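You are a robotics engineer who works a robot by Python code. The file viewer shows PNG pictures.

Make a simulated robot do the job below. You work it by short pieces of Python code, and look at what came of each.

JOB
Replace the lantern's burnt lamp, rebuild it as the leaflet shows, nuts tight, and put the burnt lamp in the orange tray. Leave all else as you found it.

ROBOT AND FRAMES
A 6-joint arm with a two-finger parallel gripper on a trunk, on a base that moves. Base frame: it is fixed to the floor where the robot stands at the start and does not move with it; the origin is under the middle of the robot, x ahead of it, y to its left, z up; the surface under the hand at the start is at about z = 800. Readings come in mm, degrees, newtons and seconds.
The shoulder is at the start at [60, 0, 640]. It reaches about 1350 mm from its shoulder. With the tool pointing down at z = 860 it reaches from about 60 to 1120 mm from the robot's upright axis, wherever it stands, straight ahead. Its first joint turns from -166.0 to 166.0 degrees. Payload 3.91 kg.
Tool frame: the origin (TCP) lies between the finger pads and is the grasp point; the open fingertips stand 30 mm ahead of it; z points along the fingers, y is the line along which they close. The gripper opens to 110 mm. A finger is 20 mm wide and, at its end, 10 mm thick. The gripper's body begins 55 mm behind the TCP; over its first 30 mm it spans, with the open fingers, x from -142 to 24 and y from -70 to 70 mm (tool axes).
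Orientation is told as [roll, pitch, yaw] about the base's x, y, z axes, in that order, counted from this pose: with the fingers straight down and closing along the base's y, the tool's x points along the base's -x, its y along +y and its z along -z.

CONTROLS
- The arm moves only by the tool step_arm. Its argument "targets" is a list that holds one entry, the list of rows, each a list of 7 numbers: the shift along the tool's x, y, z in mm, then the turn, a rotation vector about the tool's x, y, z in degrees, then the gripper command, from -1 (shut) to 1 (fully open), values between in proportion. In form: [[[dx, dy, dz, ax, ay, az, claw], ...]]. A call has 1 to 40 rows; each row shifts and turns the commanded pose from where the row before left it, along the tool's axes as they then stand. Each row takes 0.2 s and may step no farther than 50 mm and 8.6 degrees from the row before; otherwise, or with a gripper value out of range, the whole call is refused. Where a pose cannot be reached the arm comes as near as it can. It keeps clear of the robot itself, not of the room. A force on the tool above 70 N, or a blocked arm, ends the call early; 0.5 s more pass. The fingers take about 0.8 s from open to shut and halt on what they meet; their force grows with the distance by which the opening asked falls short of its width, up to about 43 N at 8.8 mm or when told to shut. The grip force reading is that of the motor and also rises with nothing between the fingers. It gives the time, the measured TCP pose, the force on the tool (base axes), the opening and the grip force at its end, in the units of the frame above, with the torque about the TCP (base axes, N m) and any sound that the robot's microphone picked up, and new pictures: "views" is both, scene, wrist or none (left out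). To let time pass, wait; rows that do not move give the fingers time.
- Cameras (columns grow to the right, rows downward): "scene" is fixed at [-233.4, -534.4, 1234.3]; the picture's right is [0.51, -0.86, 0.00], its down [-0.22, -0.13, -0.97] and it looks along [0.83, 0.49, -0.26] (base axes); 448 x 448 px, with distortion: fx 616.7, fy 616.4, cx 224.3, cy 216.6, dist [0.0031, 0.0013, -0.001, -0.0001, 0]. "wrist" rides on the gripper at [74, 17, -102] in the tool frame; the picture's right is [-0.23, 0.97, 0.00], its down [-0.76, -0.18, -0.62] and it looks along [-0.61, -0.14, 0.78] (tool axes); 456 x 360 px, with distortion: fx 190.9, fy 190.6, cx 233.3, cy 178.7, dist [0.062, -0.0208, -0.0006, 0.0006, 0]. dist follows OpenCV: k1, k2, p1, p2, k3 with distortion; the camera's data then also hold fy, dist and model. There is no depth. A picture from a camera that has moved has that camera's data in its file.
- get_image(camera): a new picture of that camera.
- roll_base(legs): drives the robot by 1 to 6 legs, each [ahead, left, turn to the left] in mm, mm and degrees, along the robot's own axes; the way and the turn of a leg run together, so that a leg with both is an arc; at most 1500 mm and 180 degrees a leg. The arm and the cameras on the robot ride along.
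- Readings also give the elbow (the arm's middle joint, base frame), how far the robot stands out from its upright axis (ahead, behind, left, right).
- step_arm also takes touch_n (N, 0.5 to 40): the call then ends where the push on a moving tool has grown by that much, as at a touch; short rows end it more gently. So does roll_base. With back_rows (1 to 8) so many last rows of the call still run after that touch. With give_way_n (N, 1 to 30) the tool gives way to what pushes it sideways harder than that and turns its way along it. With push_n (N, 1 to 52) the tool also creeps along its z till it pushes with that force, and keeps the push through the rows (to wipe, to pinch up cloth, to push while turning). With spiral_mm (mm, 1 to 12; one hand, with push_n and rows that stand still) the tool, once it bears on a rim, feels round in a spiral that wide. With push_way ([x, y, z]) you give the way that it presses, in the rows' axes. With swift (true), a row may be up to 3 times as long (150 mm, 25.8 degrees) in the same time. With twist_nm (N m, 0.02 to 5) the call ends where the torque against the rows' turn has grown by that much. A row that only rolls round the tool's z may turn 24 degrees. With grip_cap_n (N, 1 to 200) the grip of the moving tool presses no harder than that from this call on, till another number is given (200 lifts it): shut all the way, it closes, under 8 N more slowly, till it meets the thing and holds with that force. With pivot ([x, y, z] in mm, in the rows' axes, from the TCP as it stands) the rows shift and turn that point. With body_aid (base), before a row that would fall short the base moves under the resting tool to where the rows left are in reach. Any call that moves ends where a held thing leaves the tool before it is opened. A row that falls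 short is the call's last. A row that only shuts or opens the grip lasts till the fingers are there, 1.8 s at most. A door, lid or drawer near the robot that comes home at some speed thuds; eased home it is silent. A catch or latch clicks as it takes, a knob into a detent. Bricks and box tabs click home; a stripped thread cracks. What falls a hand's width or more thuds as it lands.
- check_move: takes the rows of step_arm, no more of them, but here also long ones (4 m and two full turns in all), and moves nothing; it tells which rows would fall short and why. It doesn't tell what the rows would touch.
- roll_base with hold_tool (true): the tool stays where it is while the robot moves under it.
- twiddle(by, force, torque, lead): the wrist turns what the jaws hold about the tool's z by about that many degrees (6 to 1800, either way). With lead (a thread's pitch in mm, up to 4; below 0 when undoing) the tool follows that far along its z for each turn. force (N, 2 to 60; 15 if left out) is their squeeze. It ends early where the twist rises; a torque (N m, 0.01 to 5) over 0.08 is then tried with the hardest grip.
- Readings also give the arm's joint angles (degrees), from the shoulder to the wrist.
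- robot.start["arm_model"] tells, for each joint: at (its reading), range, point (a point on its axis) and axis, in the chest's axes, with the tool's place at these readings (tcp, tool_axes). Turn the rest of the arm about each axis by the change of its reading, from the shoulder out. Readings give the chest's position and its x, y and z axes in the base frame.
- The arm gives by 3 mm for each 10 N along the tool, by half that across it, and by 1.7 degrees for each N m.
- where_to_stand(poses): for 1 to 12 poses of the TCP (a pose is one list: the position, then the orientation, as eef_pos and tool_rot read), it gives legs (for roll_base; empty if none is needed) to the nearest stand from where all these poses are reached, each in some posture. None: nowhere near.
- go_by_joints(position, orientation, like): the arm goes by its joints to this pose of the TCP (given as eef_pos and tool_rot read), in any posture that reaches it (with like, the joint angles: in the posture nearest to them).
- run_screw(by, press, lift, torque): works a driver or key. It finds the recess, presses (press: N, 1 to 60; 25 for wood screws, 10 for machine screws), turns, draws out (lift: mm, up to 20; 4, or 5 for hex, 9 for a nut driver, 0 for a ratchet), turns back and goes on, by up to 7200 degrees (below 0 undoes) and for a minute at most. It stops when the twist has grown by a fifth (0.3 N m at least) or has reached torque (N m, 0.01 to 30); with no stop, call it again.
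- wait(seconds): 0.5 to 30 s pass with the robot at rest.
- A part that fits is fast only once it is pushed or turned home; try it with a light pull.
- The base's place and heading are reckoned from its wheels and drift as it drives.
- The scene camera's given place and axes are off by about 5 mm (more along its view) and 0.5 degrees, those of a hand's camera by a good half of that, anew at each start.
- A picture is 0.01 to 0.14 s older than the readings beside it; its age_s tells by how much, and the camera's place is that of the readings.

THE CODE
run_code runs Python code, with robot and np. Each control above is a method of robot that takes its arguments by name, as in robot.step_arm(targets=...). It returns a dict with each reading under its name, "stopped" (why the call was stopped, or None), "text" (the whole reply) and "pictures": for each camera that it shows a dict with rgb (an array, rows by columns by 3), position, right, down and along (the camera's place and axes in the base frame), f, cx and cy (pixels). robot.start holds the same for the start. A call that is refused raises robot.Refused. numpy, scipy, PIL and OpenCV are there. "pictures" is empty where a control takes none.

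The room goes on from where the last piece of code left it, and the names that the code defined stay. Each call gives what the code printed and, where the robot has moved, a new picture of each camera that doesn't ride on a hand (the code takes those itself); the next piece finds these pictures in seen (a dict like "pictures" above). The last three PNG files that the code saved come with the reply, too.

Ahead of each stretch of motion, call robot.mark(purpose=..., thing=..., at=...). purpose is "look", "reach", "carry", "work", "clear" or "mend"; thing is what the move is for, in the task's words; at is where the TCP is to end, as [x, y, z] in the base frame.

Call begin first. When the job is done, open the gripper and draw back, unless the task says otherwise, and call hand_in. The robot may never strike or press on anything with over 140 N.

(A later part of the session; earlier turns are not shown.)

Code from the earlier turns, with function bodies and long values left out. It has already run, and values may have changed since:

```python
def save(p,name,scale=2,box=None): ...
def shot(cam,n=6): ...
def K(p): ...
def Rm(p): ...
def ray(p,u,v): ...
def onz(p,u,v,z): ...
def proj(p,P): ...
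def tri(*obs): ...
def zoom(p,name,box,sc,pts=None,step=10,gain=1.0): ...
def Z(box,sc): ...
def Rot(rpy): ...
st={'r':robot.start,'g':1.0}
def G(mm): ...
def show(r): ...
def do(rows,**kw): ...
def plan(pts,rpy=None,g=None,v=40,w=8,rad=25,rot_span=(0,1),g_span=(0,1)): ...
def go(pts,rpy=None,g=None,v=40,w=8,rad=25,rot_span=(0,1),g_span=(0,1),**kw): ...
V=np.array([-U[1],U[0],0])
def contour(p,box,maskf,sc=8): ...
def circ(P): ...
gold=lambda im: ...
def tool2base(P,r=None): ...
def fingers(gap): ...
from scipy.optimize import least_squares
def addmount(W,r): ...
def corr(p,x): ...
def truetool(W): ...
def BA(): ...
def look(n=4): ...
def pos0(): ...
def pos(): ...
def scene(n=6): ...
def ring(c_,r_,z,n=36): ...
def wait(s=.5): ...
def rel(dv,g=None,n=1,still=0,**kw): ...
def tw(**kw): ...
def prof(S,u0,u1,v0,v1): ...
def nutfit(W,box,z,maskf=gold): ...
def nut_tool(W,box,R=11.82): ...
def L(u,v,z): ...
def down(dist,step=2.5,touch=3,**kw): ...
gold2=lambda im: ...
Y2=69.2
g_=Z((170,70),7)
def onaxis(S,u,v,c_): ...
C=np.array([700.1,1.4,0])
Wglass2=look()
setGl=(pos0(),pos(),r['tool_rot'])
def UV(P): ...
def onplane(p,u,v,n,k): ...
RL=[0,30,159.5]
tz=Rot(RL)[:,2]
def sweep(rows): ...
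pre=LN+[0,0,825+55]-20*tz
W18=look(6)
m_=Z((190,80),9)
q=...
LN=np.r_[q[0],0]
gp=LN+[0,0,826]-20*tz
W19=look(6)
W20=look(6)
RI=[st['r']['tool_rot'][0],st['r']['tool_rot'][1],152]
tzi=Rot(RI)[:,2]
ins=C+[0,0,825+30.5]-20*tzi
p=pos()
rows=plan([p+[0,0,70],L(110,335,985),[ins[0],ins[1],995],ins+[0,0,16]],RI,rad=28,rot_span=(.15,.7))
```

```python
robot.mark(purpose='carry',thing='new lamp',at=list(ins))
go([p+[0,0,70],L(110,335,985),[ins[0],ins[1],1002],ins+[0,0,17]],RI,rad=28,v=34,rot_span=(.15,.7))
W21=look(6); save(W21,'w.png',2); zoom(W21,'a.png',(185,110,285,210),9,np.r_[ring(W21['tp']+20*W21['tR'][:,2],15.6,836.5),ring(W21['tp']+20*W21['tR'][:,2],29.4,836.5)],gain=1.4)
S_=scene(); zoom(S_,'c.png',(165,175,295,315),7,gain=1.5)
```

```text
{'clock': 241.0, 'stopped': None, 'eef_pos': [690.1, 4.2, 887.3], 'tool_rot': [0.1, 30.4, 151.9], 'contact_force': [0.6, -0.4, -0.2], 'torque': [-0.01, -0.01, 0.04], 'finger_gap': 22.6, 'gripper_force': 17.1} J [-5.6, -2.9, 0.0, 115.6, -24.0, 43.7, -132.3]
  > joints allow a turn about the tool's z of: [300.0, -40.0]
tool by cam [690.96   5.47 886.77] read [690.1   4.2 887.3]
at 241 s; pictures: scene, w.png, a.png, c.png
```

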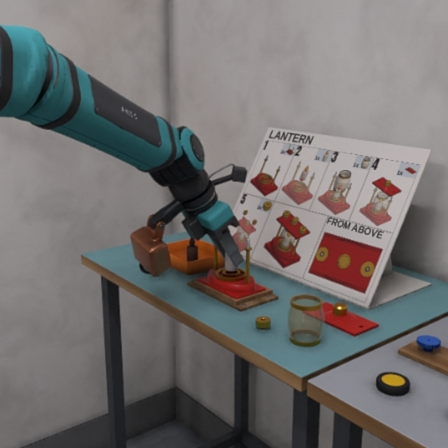

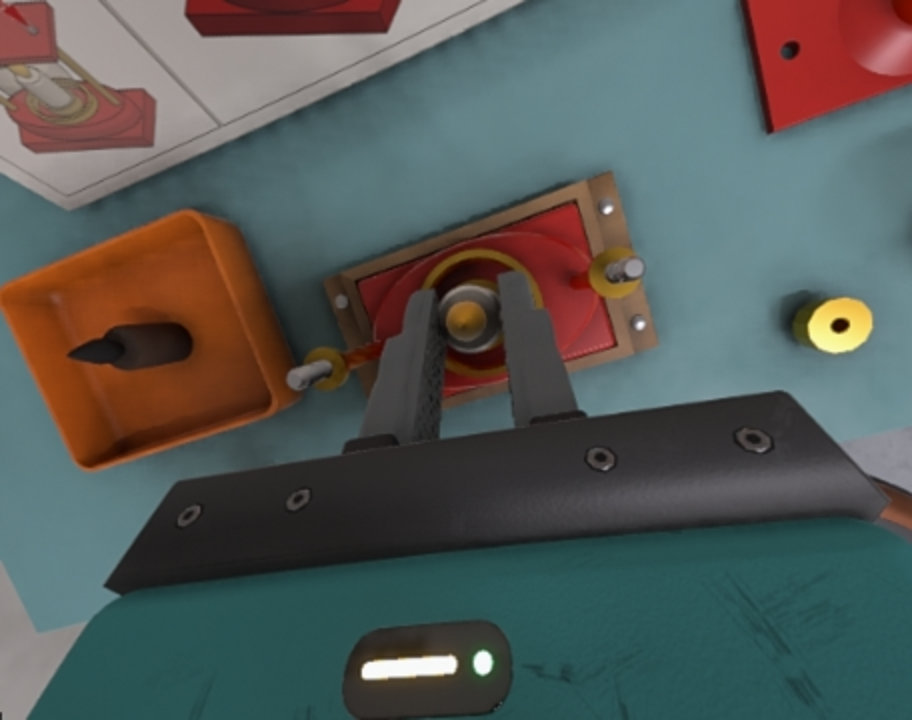

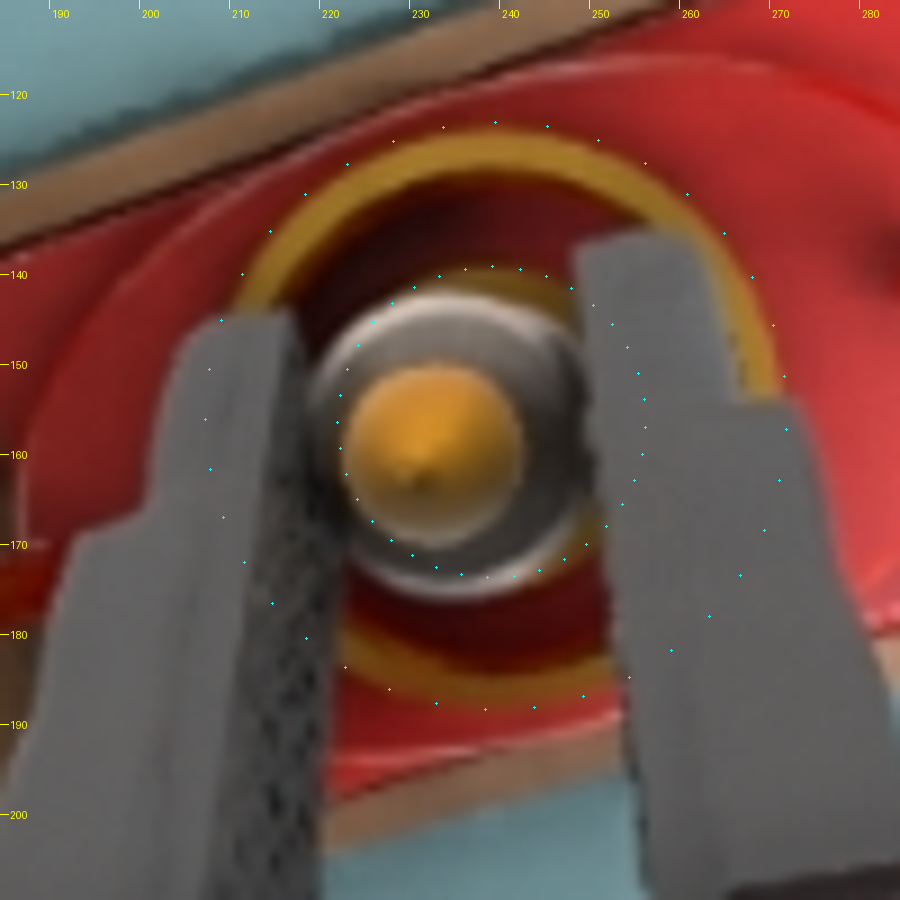

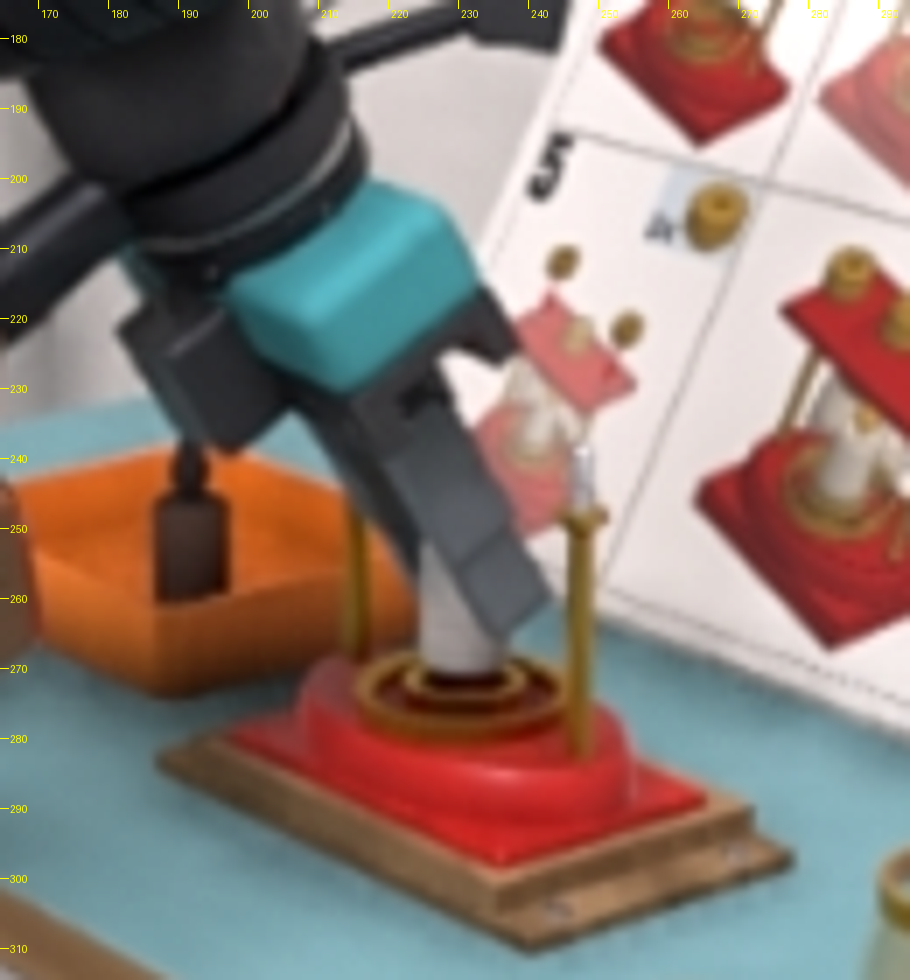

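```python
r=rel([.2,.4,-20],n=8,touch_n=4)
W22=look(6); zoom(W22,'a.png',(185,110,285,210),9,np.r_[ring(W22['tp']+20*W22['tR'][:,2],15.6,836.5),ring(W22['tp']+20*W22['tR'][:,2],29.4,836.5)],gain=1.6)
S_=scene(); zoom(S_,'c.png',(195,225,275,305),11,gain=1.5)
```

```text
{'clock': 242.9, 'stopped': "stopped in row 7: the force on the tool changed by as much as was asked; the commanded pose now lies on the row's line, as far along as the tool got", 'eef_pos': [691.5, 4.2, 872.6], 'tool_rot': [0.0, 30.4, 151.9], 'contact_force': [0.7, 0.4, 2.0], 'torque': [0.04, 0.0, 0.01], 'finger_gap': 22.6, 'gripper_force': 16.9} J [-5.5, -2.4, 0.0, 116.6, -24.5, 42.3, -131.5]
  > joints allow a turn about the tool's z of: [300.0, -40.0]
  > stopped in row 7: the force on the tool changed by as much as was asked; the commanded pose now lies on the row's line, as far along as the tool got
tool by cam [690.99   4.41 873.38] read [691.5   4.2 872.6]
at 243 s; pictures: scene, a.png, c.png
```

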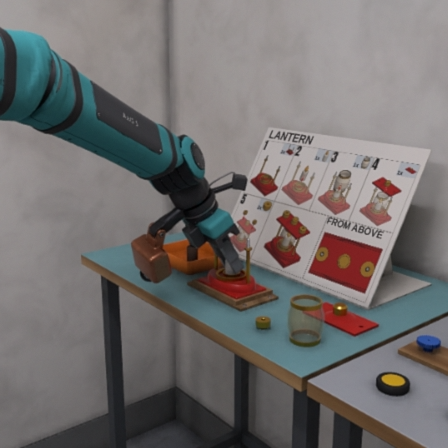

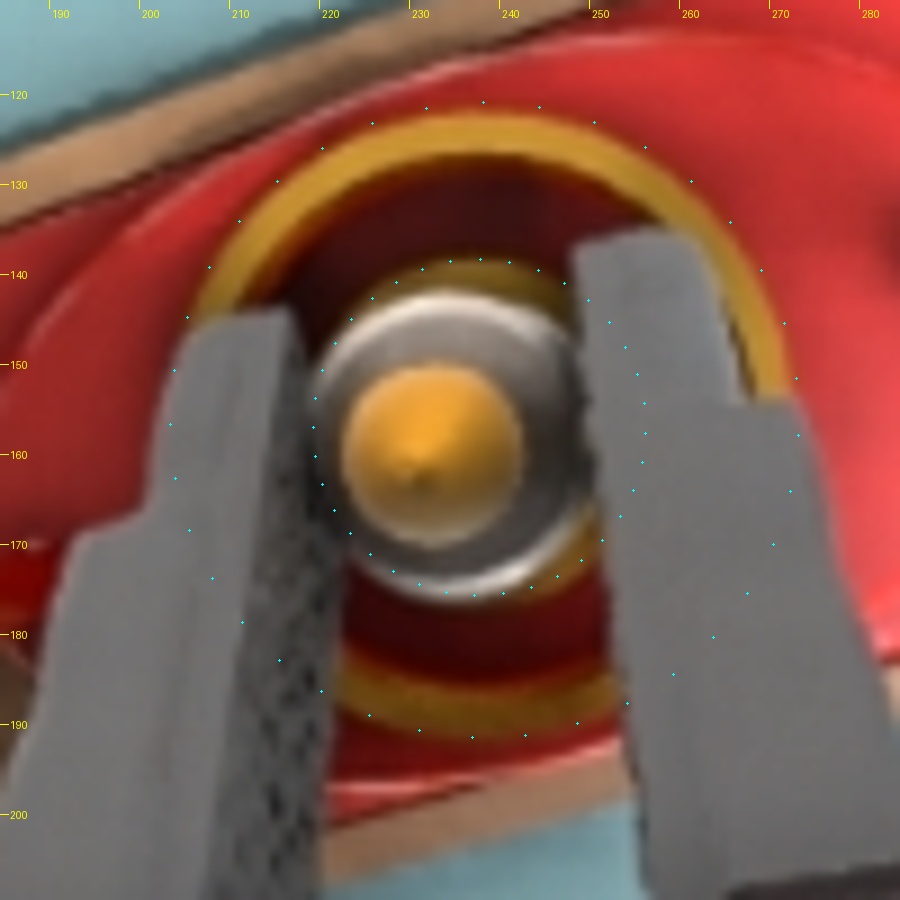

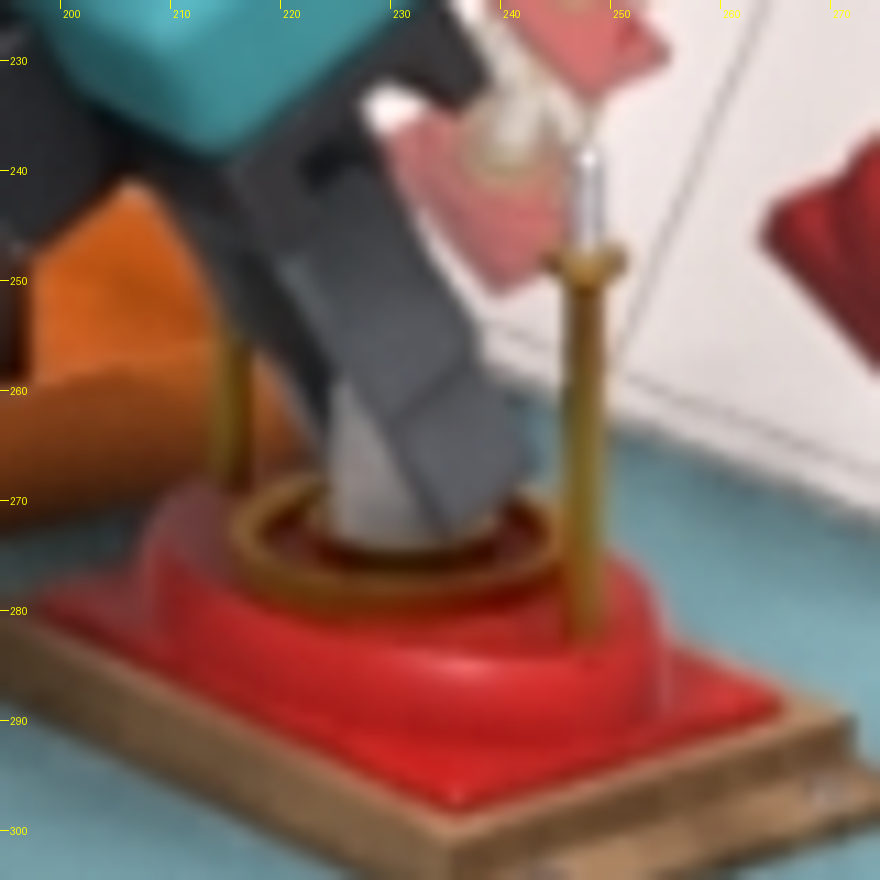

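```python
robot.mark(purpose='clear',thing='new lamp',at=[691,4,960])
do([[0,0,0,0,0,0,G(33)]])
gl=(setGl[0]+setGl[1])/2
robot.mark(purpose='reach',thing='glass',at=list(gl))
p=pos()
go([[p[0],p[1],990],[*gl[:2],985],[*gl[:2],906]],[0,0,Y2],g=G(76),g_span=(.3,.75),rot_span=(.24,.93),rad=28)
W23=look(); zoom(W23,'a.png',(170,70,310,220),7,ring(W23['tp'],24.2,866),gain=1.3)
S_=scene(10); zoom(S_,'c.png',(195,225,275,305),11,gain=1.5); Slampnew=S_
```

```text
{'clock': 243.6, 'stopped': None, 'eef_pos': [692.0, 1.6, 873.3], 'tool_rot': [0.0, 30.3, 151.9], 'contact_force': [0.2, -0.3, -0.2], 'torque': [0.02, -0.05, 0.03], 'finger_gap': 32.6, 'gripper_force': 0.1} J [-5.5, -2.4, 0.0, 116.6, -24.4, 42.3, -131.6]
  > mean force: [0.08, 0.63, 0.31]
  > joints allow a turn about the tool's z of: [300.0, -40.0]
{'clock': 248.3, 'stopped': None, 'eef_pos': [588.5, -198.1, 906.2], 'tool_rot': [0.1, -0.1, 69.3], 'contact_force': [0.5, 0.7, 0.6], 'torque': [0.0, -0.01, -0.01], 'finger_gap': 75.1, 'gripper_force': 0.1} J [20.6, -1.9, 0.0, 109.5, 0.1, 72.4, -89.9]
  > joints allow a turn about the tool's z of: [260.0, -80.0]
tool by cam [ 587.77 -197.12  906.89] read [ 588.5 -198.1  906.2]
at 248 s; pictures: scene, a.png, c.png
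```

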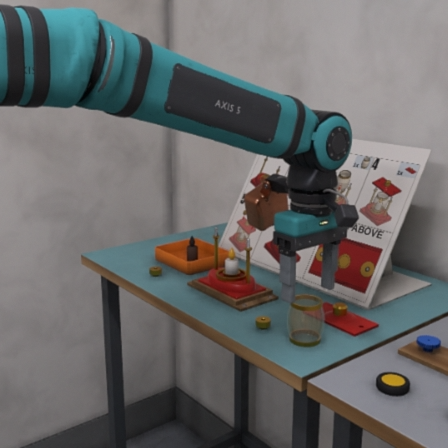

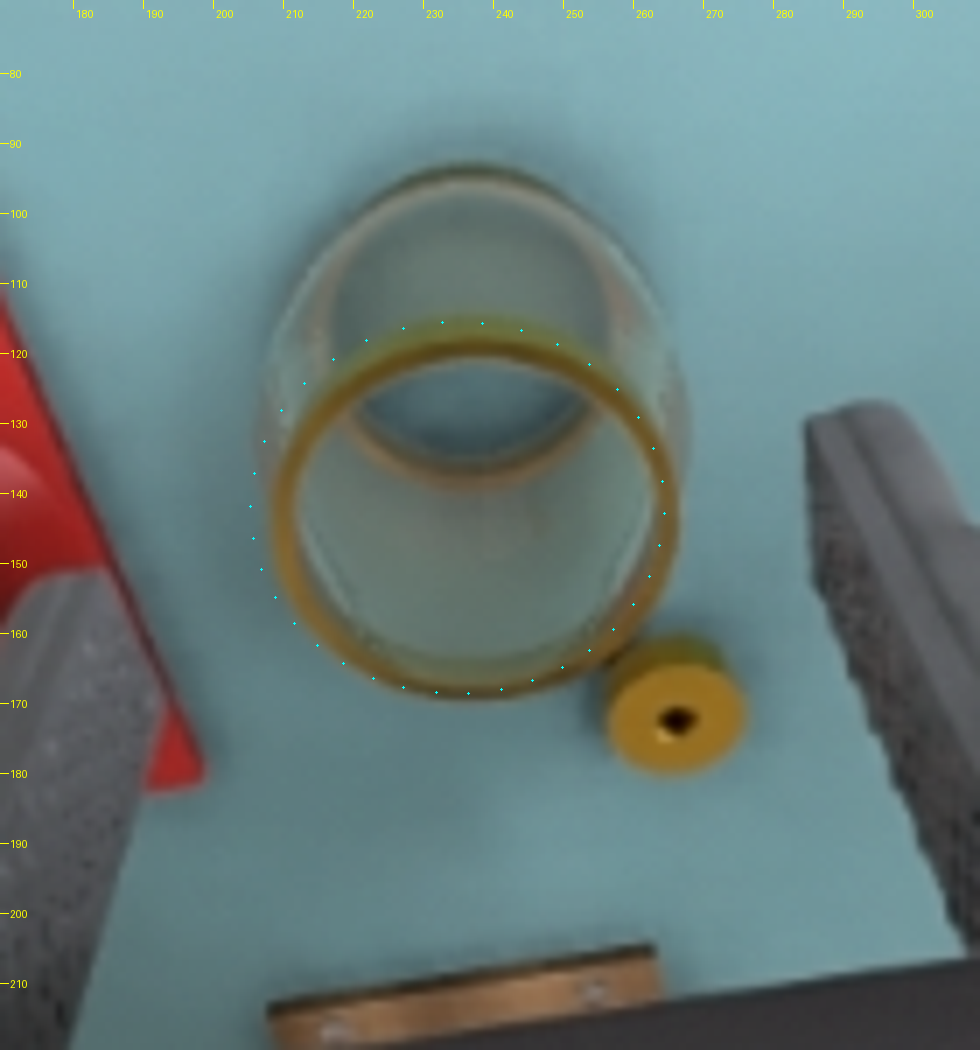

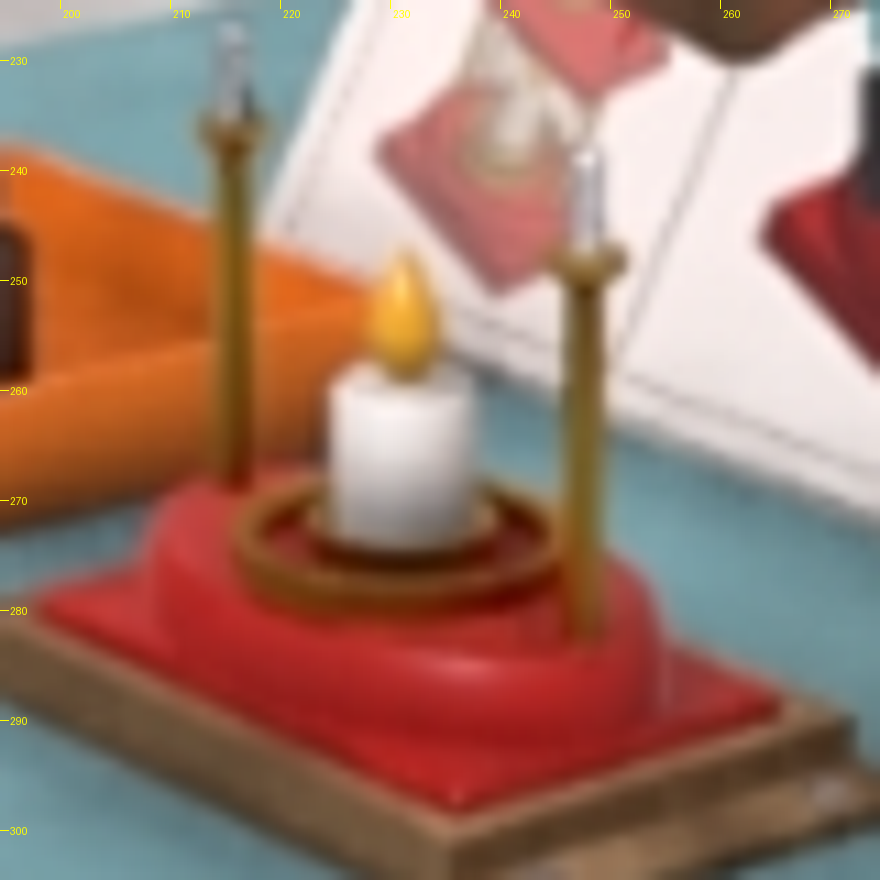

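```python
q=circ([onz(W23,*g_(*q),866) for q in [(271,520),(300,425),(375,360),(475,338),(570,358),(645,420),(680,515),(655,610),(585,676),(478,700),(375,678),(300,610)]]); print(q)
go([[*q[0],880],[*q[0],850.5]],[0,0,Y2],v=20,rad=10)
W24=look(); zoom(W24,'a.png',(160,70,320,240),6,ring(W24['tp'],24.2,866),gain=1.3)
```

```text
(array([ 586.74, -194.68]), np.float64(24.03), np.float64(0.26))
{'clock': 249.5, 'stopped': None, 'eef_pos': [587.0, -193.8, 852.0], 'tool_rot': [0.1, -0.1, 69.3], 'contact_force': [0.4, 0.8, -0.6], 'torque': [-0.01, -0.01, 0.0], 'finger_gap': 75.1, 'gripper_force': 0.0} J [20.3, -0.8, 0.0, 114.1, 0.1, 66.6, -89.6]
  > joints allow a turn about the tool's z of: [260.0, -80.0]
tool by cam [ 586.18 -193.85  853.25] read [ 587.  -193.8  852. ]
at 250 s; pictures: scene, a.png
```

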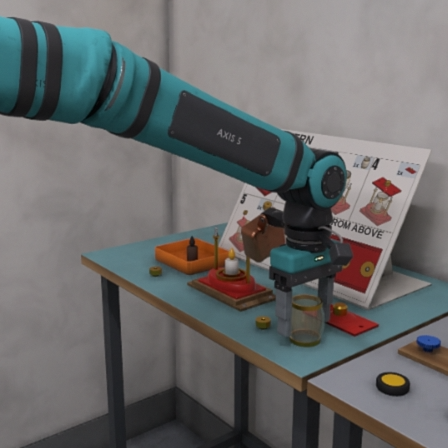

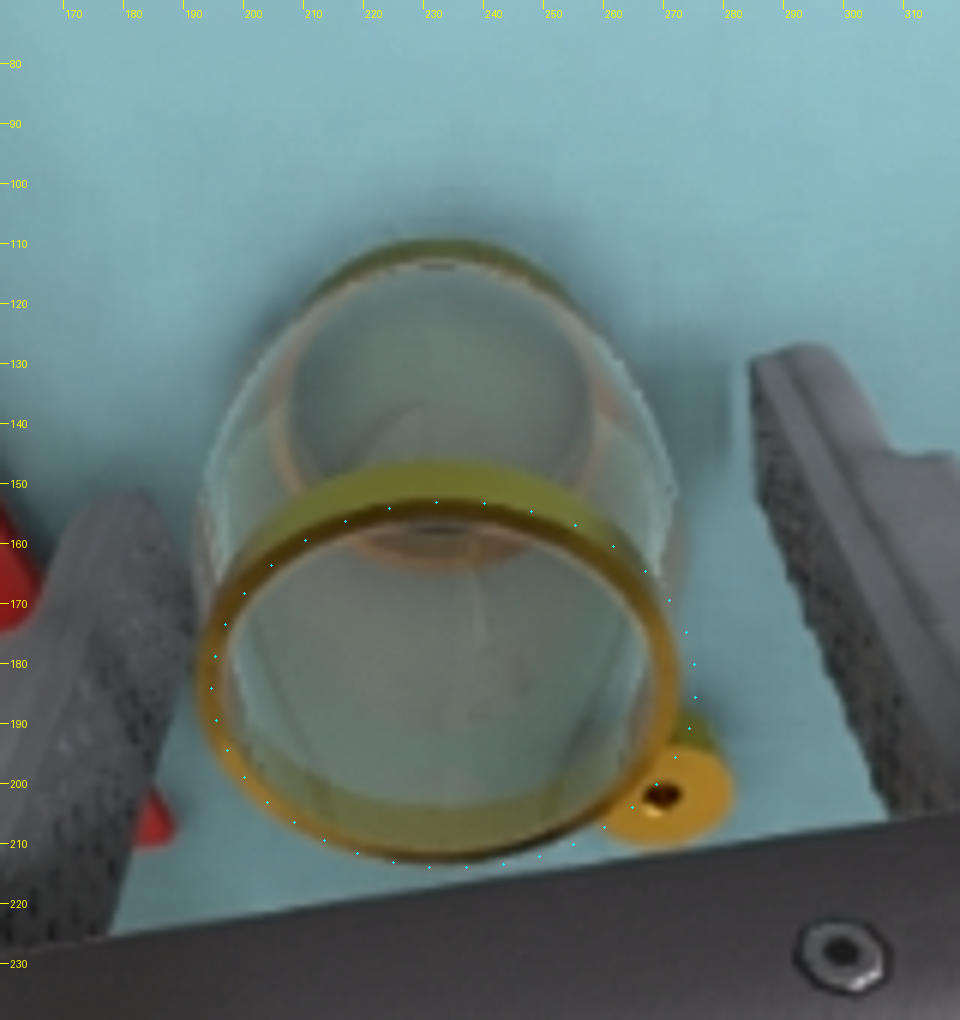

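```python
do([[.5,-1.3,1.8,0,0,0,G(68)],[0,0,0,0,0,0,-1]],grip_cap_n=15)
W25=look(); gp_=(pos0(),pos(),st['r']['tool_rot'])
zoom(W25,'b.png',(160,70,320,240),5,ring(W25['tp'],24.2,866),gain=1.3)
assert 53<st['r']['finger_gap']<58
robot.mark(purpose='carry',thing='glass',at=[*C[:2],881])
p=pos()
go([[p[0],p[1],1002],[C[0]-1,C[1]-1,1002],[C[0]-1,C[1]-1,946]],[0,0,Y2],rad=22,v=35)
W26=look(); zoom(W26,'a.png',(160,50,320,220),5,ring(W26['tp'],29.2,836.3),gain=1.5)
```

```text
{'clock': 251.4, 'stopped': None, 'eef_pos': [588.4, -195.3, 849.5], 'tool_rot': [0.2, -0.1, 69.3], 'contact_force': [0.0, -0.1, 0.1], 'torque': [-0.02, -0.02, -0.02], 'finger_gap': 55.8, 'gripper_force': 12.8} J [20.3, -0.5, 0.0, 114.0, 0.0, 66.5, -89.6]
  > joints allow a turn about the tool's z of: [260.0, -80.0]
tool by cam [ 588.39 -195.4   851.23] read [ 588.4 -195.3  849.5]
{'clock': 255.3, 'stopped': None, 'eef_pos': [698.0, 4.3, 944.3], 'tool_rot': [-0.4, 0.2, 69.3], 'contact_force': [0.1, -0.4, -0.7], 'torque': [0.01, -0.05, 0.01], 'finger_gap': 55.8, 'gripper_force': 12.5} J [-0.4, 4.2, 0.0, 98.6, -0.4, 76.7, -68.8]
  > joints allow a turn about the tool's z of: [240.0, -100.0]
tool by cam [699.38   4.16 943.69] read [698.    4.3 944.3]
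at 255 s; pictures: scene, b.png, a.png
```

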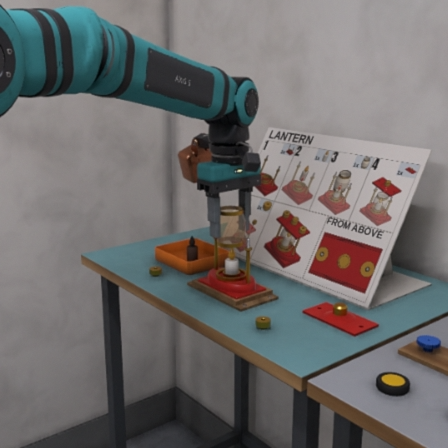

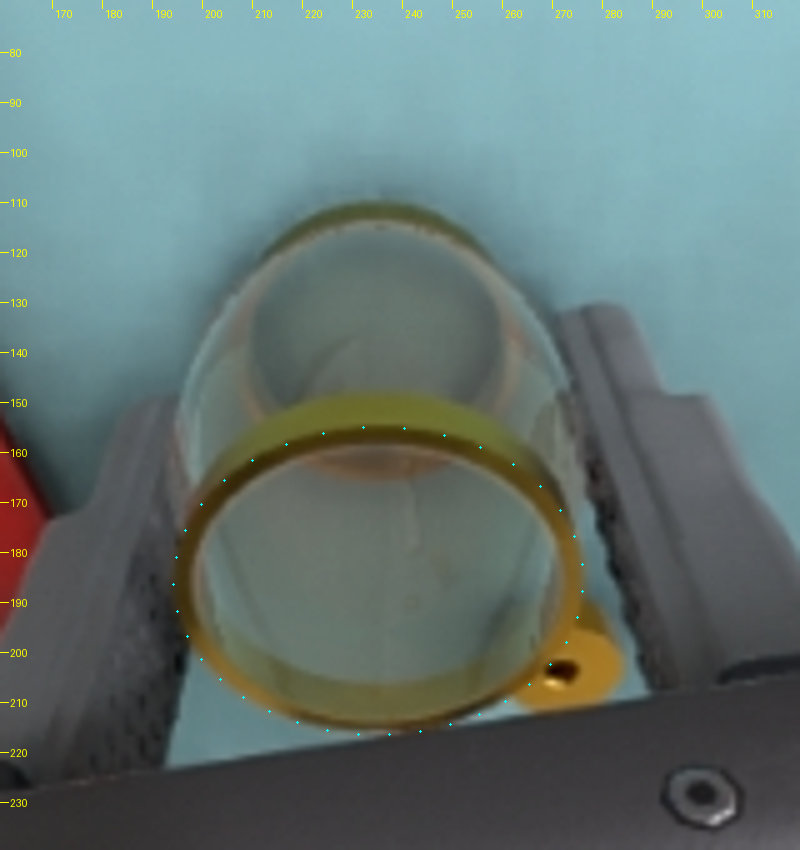

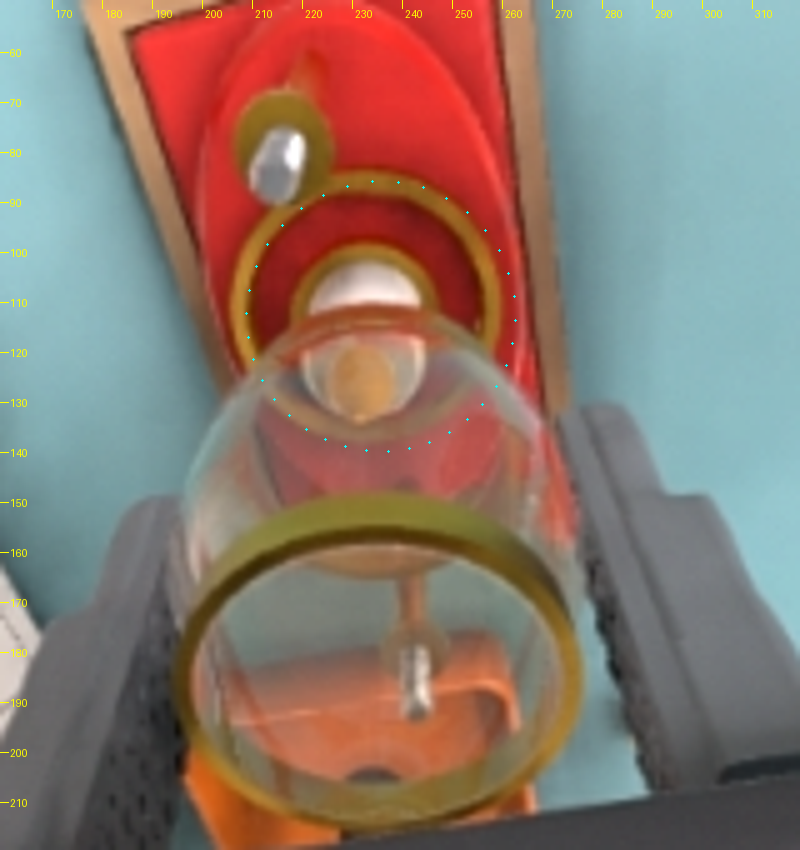

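```python
n_=Z((160,50),5)
q=circ([onz(W26,*n_(*q),836.3) for q in [(231,310),(243,255),(275,208),(365,169),(430,185),(480,235),(501,305),(243,368)]]); print(q)
go([[*q[0],925],[*q[0],892]],[0.2,-0.1,Y2],v=16,rad=8)
W27=look(); zoom(W27,'a.png',(170,70,310,220),7,ring(W27['tp'],29.2,836.3,72),gain=1.5)
zoom(Wglass2,'b.png',(170,70,310,220),7,ring(Wglass2['tp'],29.2,836.3,72),gain=1.5)
S_=scene(); zoom(S_,'c.png',(195,225,275,305),11,gain=1.5)
```

```text
(array([701.05,   0.89]), np.float64(29.3), np.float64(0.29))
{'clock': 256.8, 'stopped': None, 'eef_pos': [700.6, -3.2, 891.5], 'tool_rot': [-0.1, -0.1, 69.2], 'contact_force': [-0.3, 0.8, -0.1], 'torque': [0.02, -0.01, 0.02], 'finger_gap': 55.8, 'gripper_force': 13.2} J [0.3, 5.5, 0.0, 102.6, 0.1, 71.7, -69.6]
  > joints allow a turn about the tool's z of: [240.0, -100.0]
tool by cam [701.11  -2.62 892.89] read [700.6  -3.2 891.5]
at 257 s; pictures: scene, a.png, b.png, c.png
```

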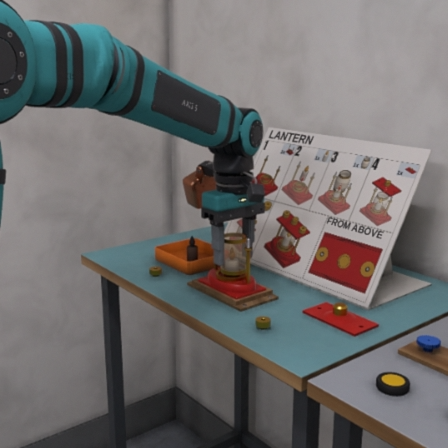

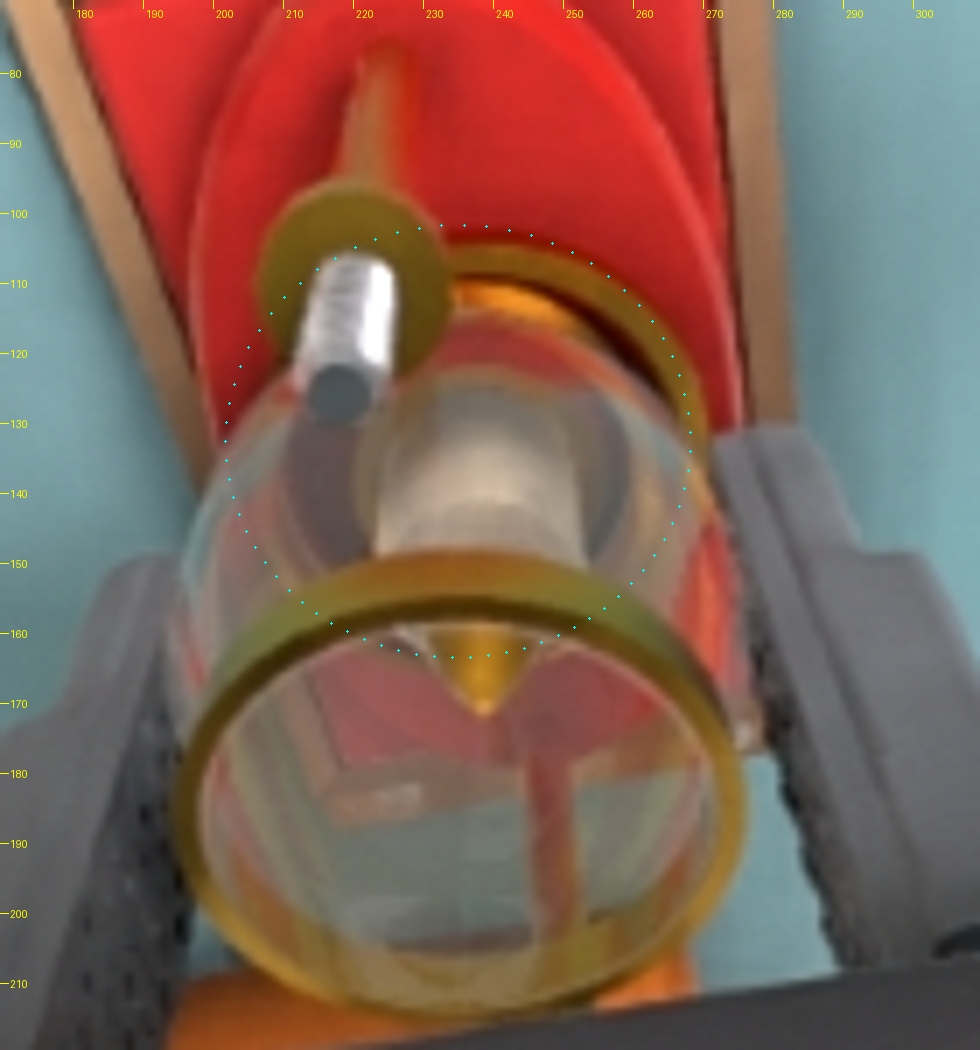

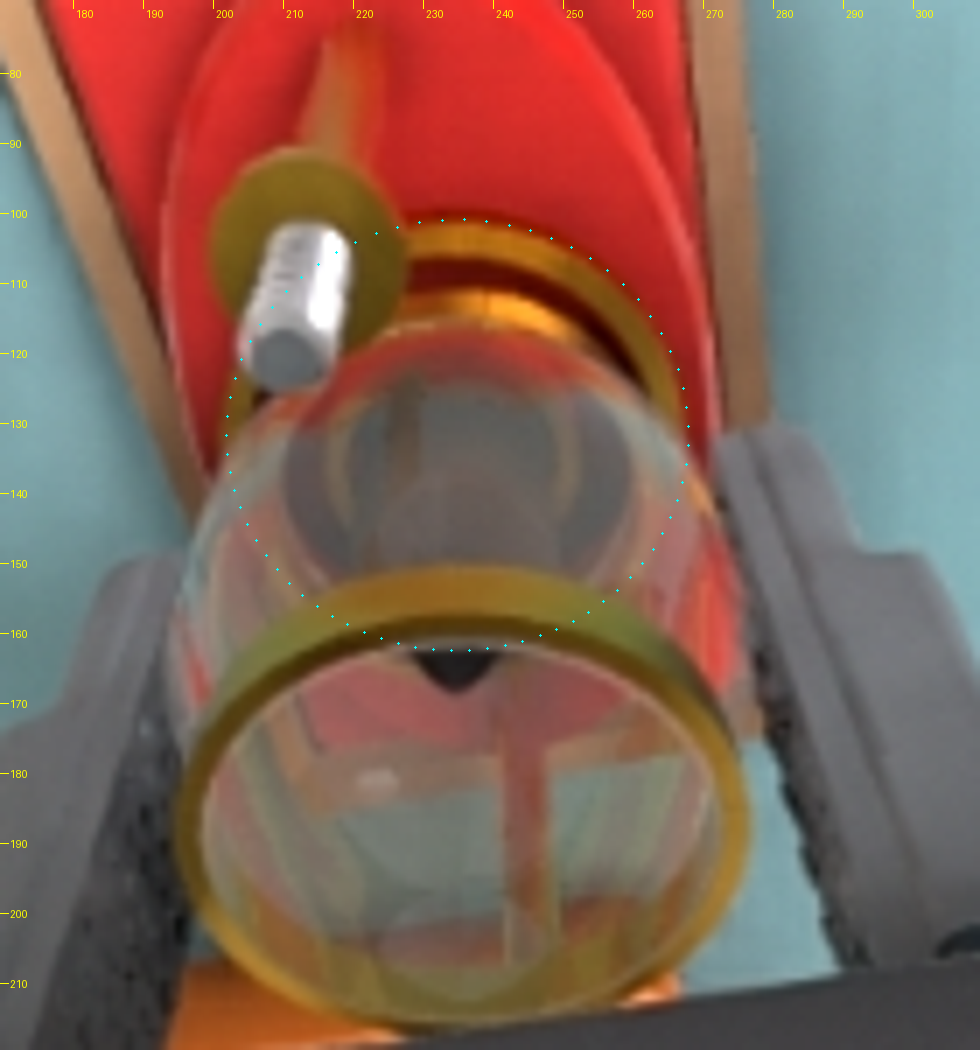

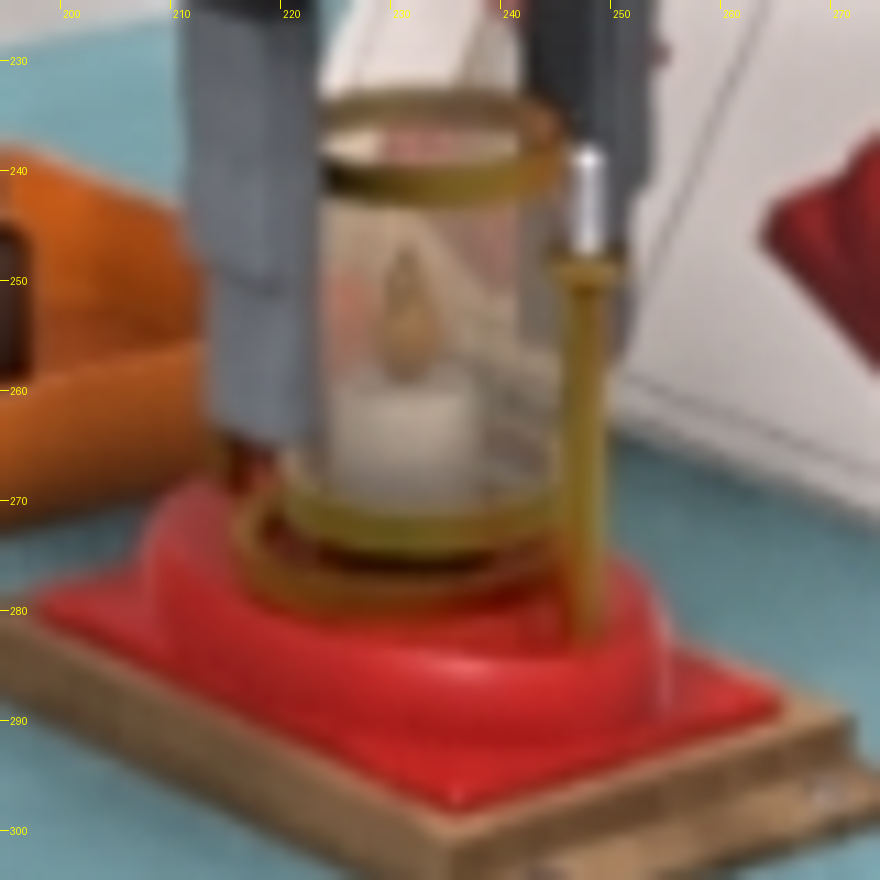

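```python
def circR(P,R):
    P=np.array(P)[:,:2]; s=least_squares(lambda c_:np.linalg.norm(P-c_,axis=1)-R,st['tp'][:2]); return s.x,np.std(s.fun)
q=circR([onz(W27,*g_(*q),836.3) for q in [(455,247),(490,245),(560,258),(620,290),(670,345),(700,410)]],29.2); dv=q[0]-W27['tp'][:2]; print(q,dv)
print('by rod', (onz(W27,*g_(340,393),916.5)-W27['tp'])-(onz(Wglass2,*g_(285,355),916.5)-Wglass2['tp']))
rel([dv[0],dv[1]*.9,-3],n=2,still=2)
W28=look(); zoom(W28,'a.png',(170,70,310,220),7,ring(W28['tp'],29.2,836.3,72),gain=1.5)
S_=scene(); zoom(S_,'c.png',(195,225,275,305),11,gain=1.5)
```

```text
(array([700.58,   0.31]), np.float64(0.09826554184426532)) [-0.52  2.93]
by rod [-1.81  3.36  1.48]
{'clock': 257.6, 'stopped': None, 'eef_pos': [699.3, -0.5, 890.1], 'tool_rot': [-0.1, -0.1, 69.2], 'contact_force': [-0.4, 0.4, -0.2], 'torque': [0.01, -0.04, 0.02], 'finger_gap': 55.8, 'gripper_force': 13.5} J [0.1, 5.4, 0.0, 103.0, 0.1, 71.4, -69.4]
  > mean force: [0.06, -0.07, -0.57]
  > joints allow a turn about the tool's z of: [240.0, -100.0]
tool by cam [699.57   0.64 890.85] read [699.3  -0.5 890.1]
at 258 s; pictures: scene, a.png, c.png
```

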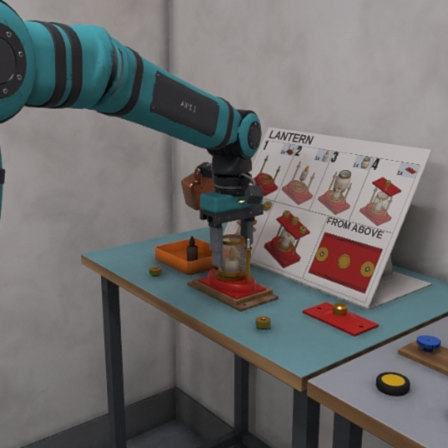

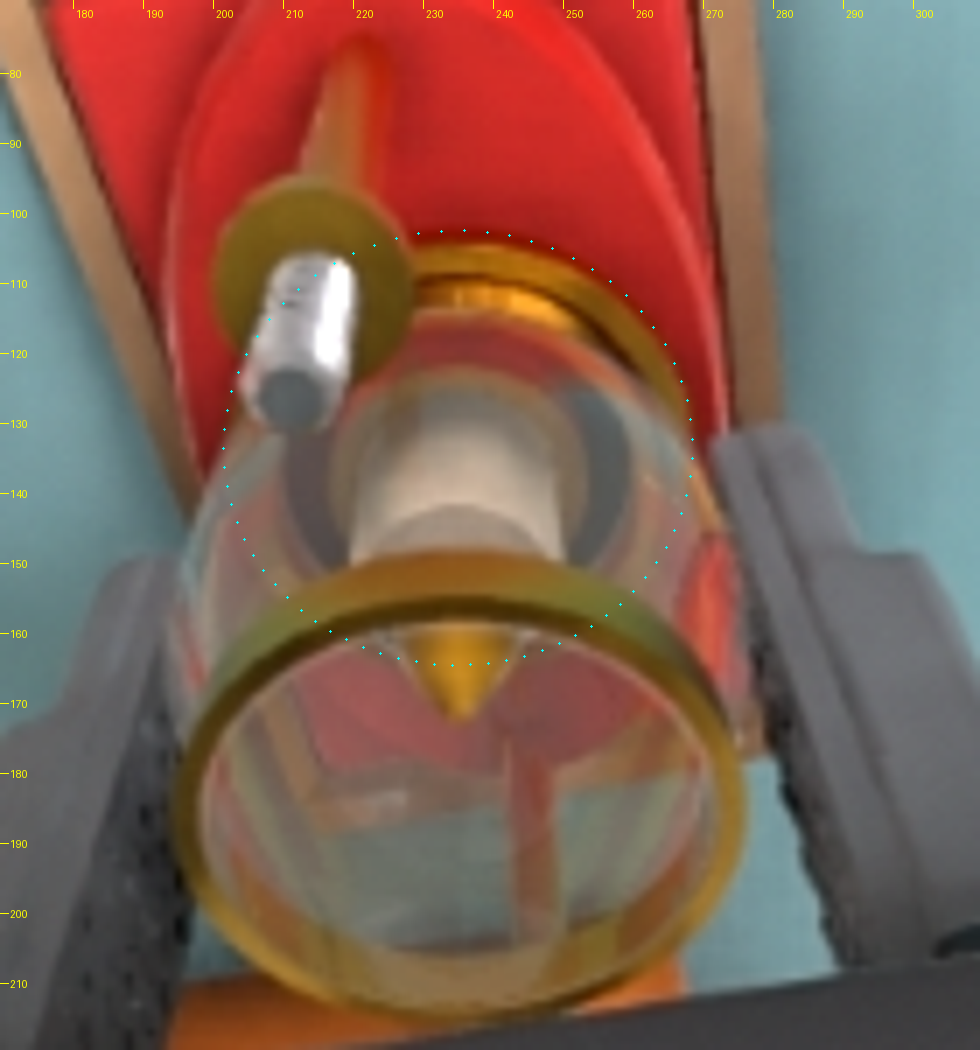

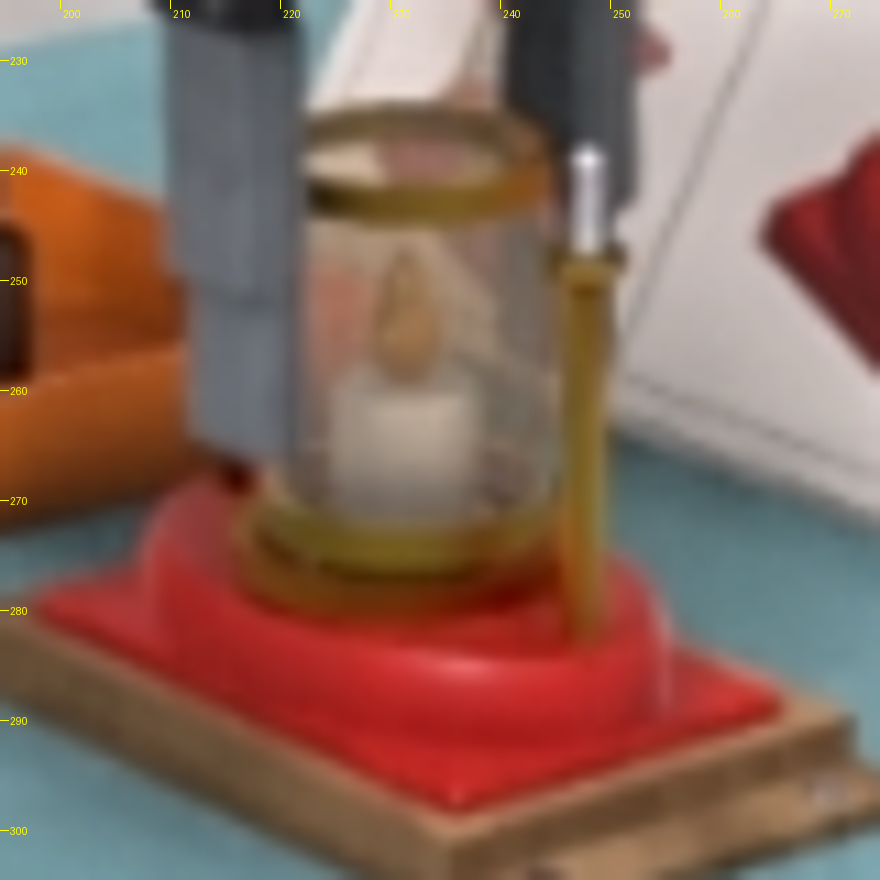

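```python
R_=Rot(st['r']['tool_rot'])
r=do([[*(R_.T@(V*1.2+[0,0,-1])),0,0,0,-1]]+[[*(R_.T@[0,0,-2.3]),0,0,0,-1]]*6,touch_n=3.5)
W29=look(); zoom(W29,'a.png',(170,70,310,220),7,ring(W29['tp'],29.2,836.3,72),gain=1.5)
S_=scene(); zoom(S_,'c.png',(195,225,275,305),11,gain=1.5)
```

```text
{'clock': 259.3, 'stopped': "stopped in row 6: the force on the tool changed by as much as was asked; the commanded pose now lies on the row's line, as far along as the tool got", 'eef_pos': [699.7, 1.4, 881.0], 'tool_rot': [0.0, -0.1, 69.2], 'contact_force': [0.2, 0.3, 1.2], 'torque': [0.03, 0.05, 0.0], 'finger_gap': 55.8, 'gripper_force': 13.0} J [0.0, 5.6, 0.0, 103.5, 0.1, 70.7, -69.3]
  > joints allow a turn about the tool's z of: [240.0, -100.0]
  > stopped in row 6: the force on the tool changed by as much as was asked; the commanded pose now lies on the row's line, as far along as the tool got
tool by cam [699.72   1.55 882.64] read [699.7   1.4 881. ]
at 259 s; pictures: scene, a.png, c.png
```

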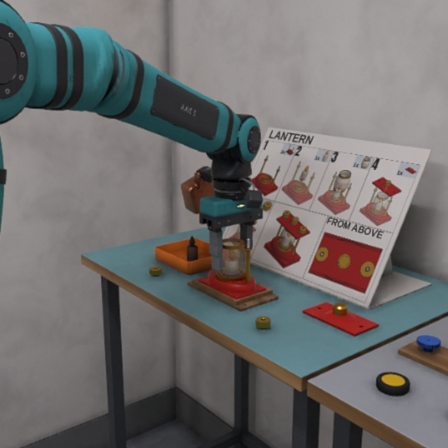

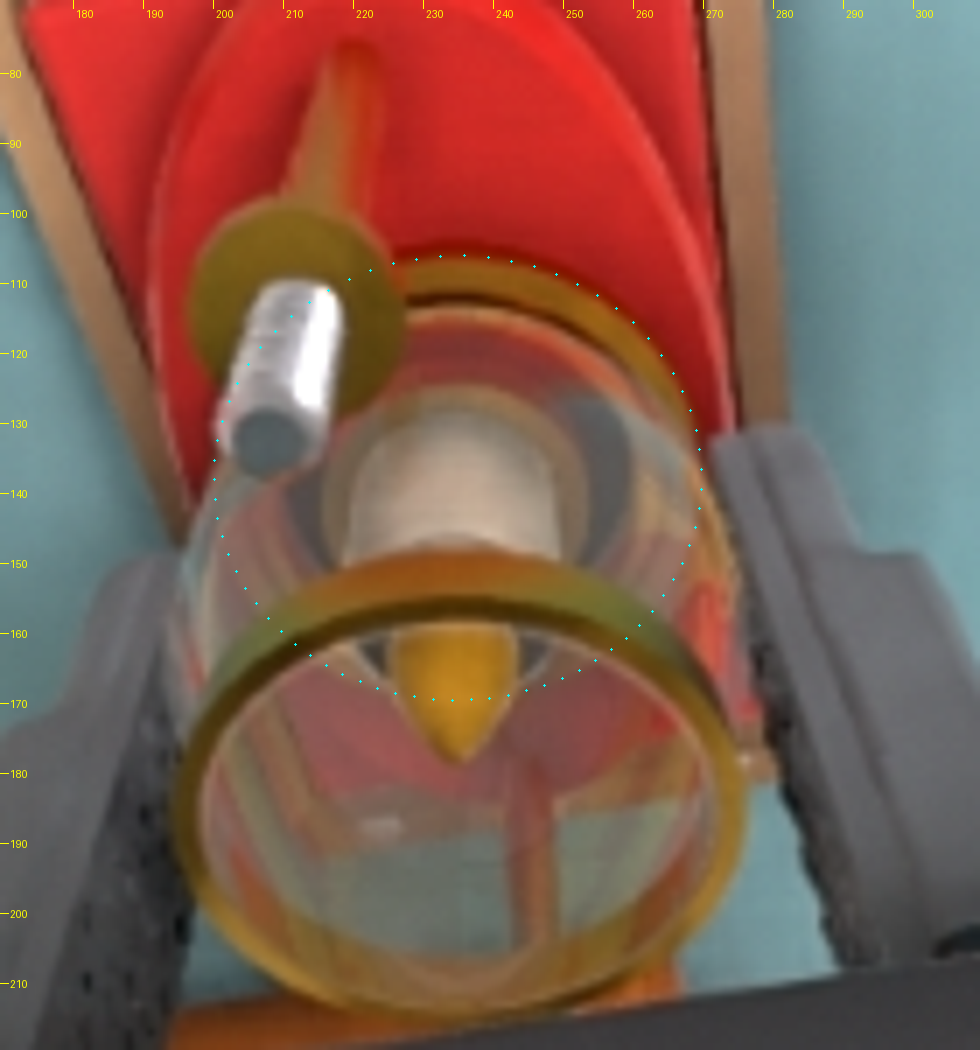

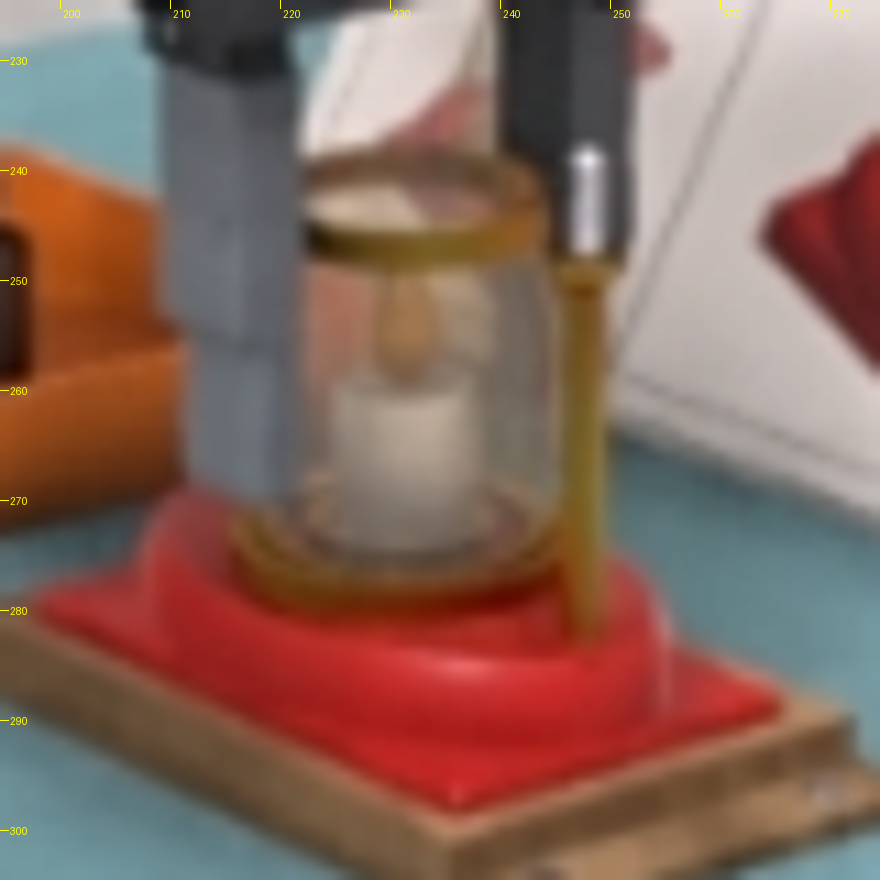

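```python
robot.mark(purpose='clear',thing='glass',at=[*C[:2],960])
do([[0,0,0,0,0,0,G(74)]])
rf=np.array([686.7,-214.0])
robot.mark(purpose='reach',thing='roof',at=[*rf,841])
p=pos()
go([[p[0],p[1],982],[*rf,975],[*rf,861]],[0,0,Y2],g=G(36),g_span=(.25,.7),rad=28)
W30=look(); zoom(W30,'a.png',(170,50,310,200),7,ring(W30['tp'],9,824.5),gain=1.5)
S_=scene(); zoom(S_,'c.png',(195,225,275,305),11,gain=1.5)
```

```text
{'clock': 259.8, 'stopped': None, 'eef_pos': [701.0, 0.5, 879.9], 'tool_rot': [0.0, -0.1, 69.1], 'contact_force': [-0.1, 0.3, -0.7], 'torque': [0.01, 0.01, -0.03], 'finger_gap': 73.8, 'gripper_force': 0.0} J [0.0, 5.7, 0.0, 103.4, 0.1, 70.7, -69.3]
  > mean force: [-0.08, 0.02, 0.23]
  > joints allow a turn about the tool's z of: [240.0, -100.0]
{'clock': 263.5, 'stopped': None, 'eef_pos': [686.1, -212.7, 859.7], 'tool_rot': [0.5, -0.1, 69.2], 'contact_force': [0.0, 0.3, 1.7], 'torque': [-0.02, 0.0, 0.01], 'finger_gap': 37.6, 'gripper_force': 0.1} J [18.9, 8.3, 0.0, 102.6, 0.1, 69.4, -88.0]
  > joints allow a turn about the tool's z of: [260.0, -80.0]
tool by cam [ 685.95 -212.06  859.96] read [ 686.1 -212.7  859.7]
at 263 s; pictures: scene, a.png, c.png
```

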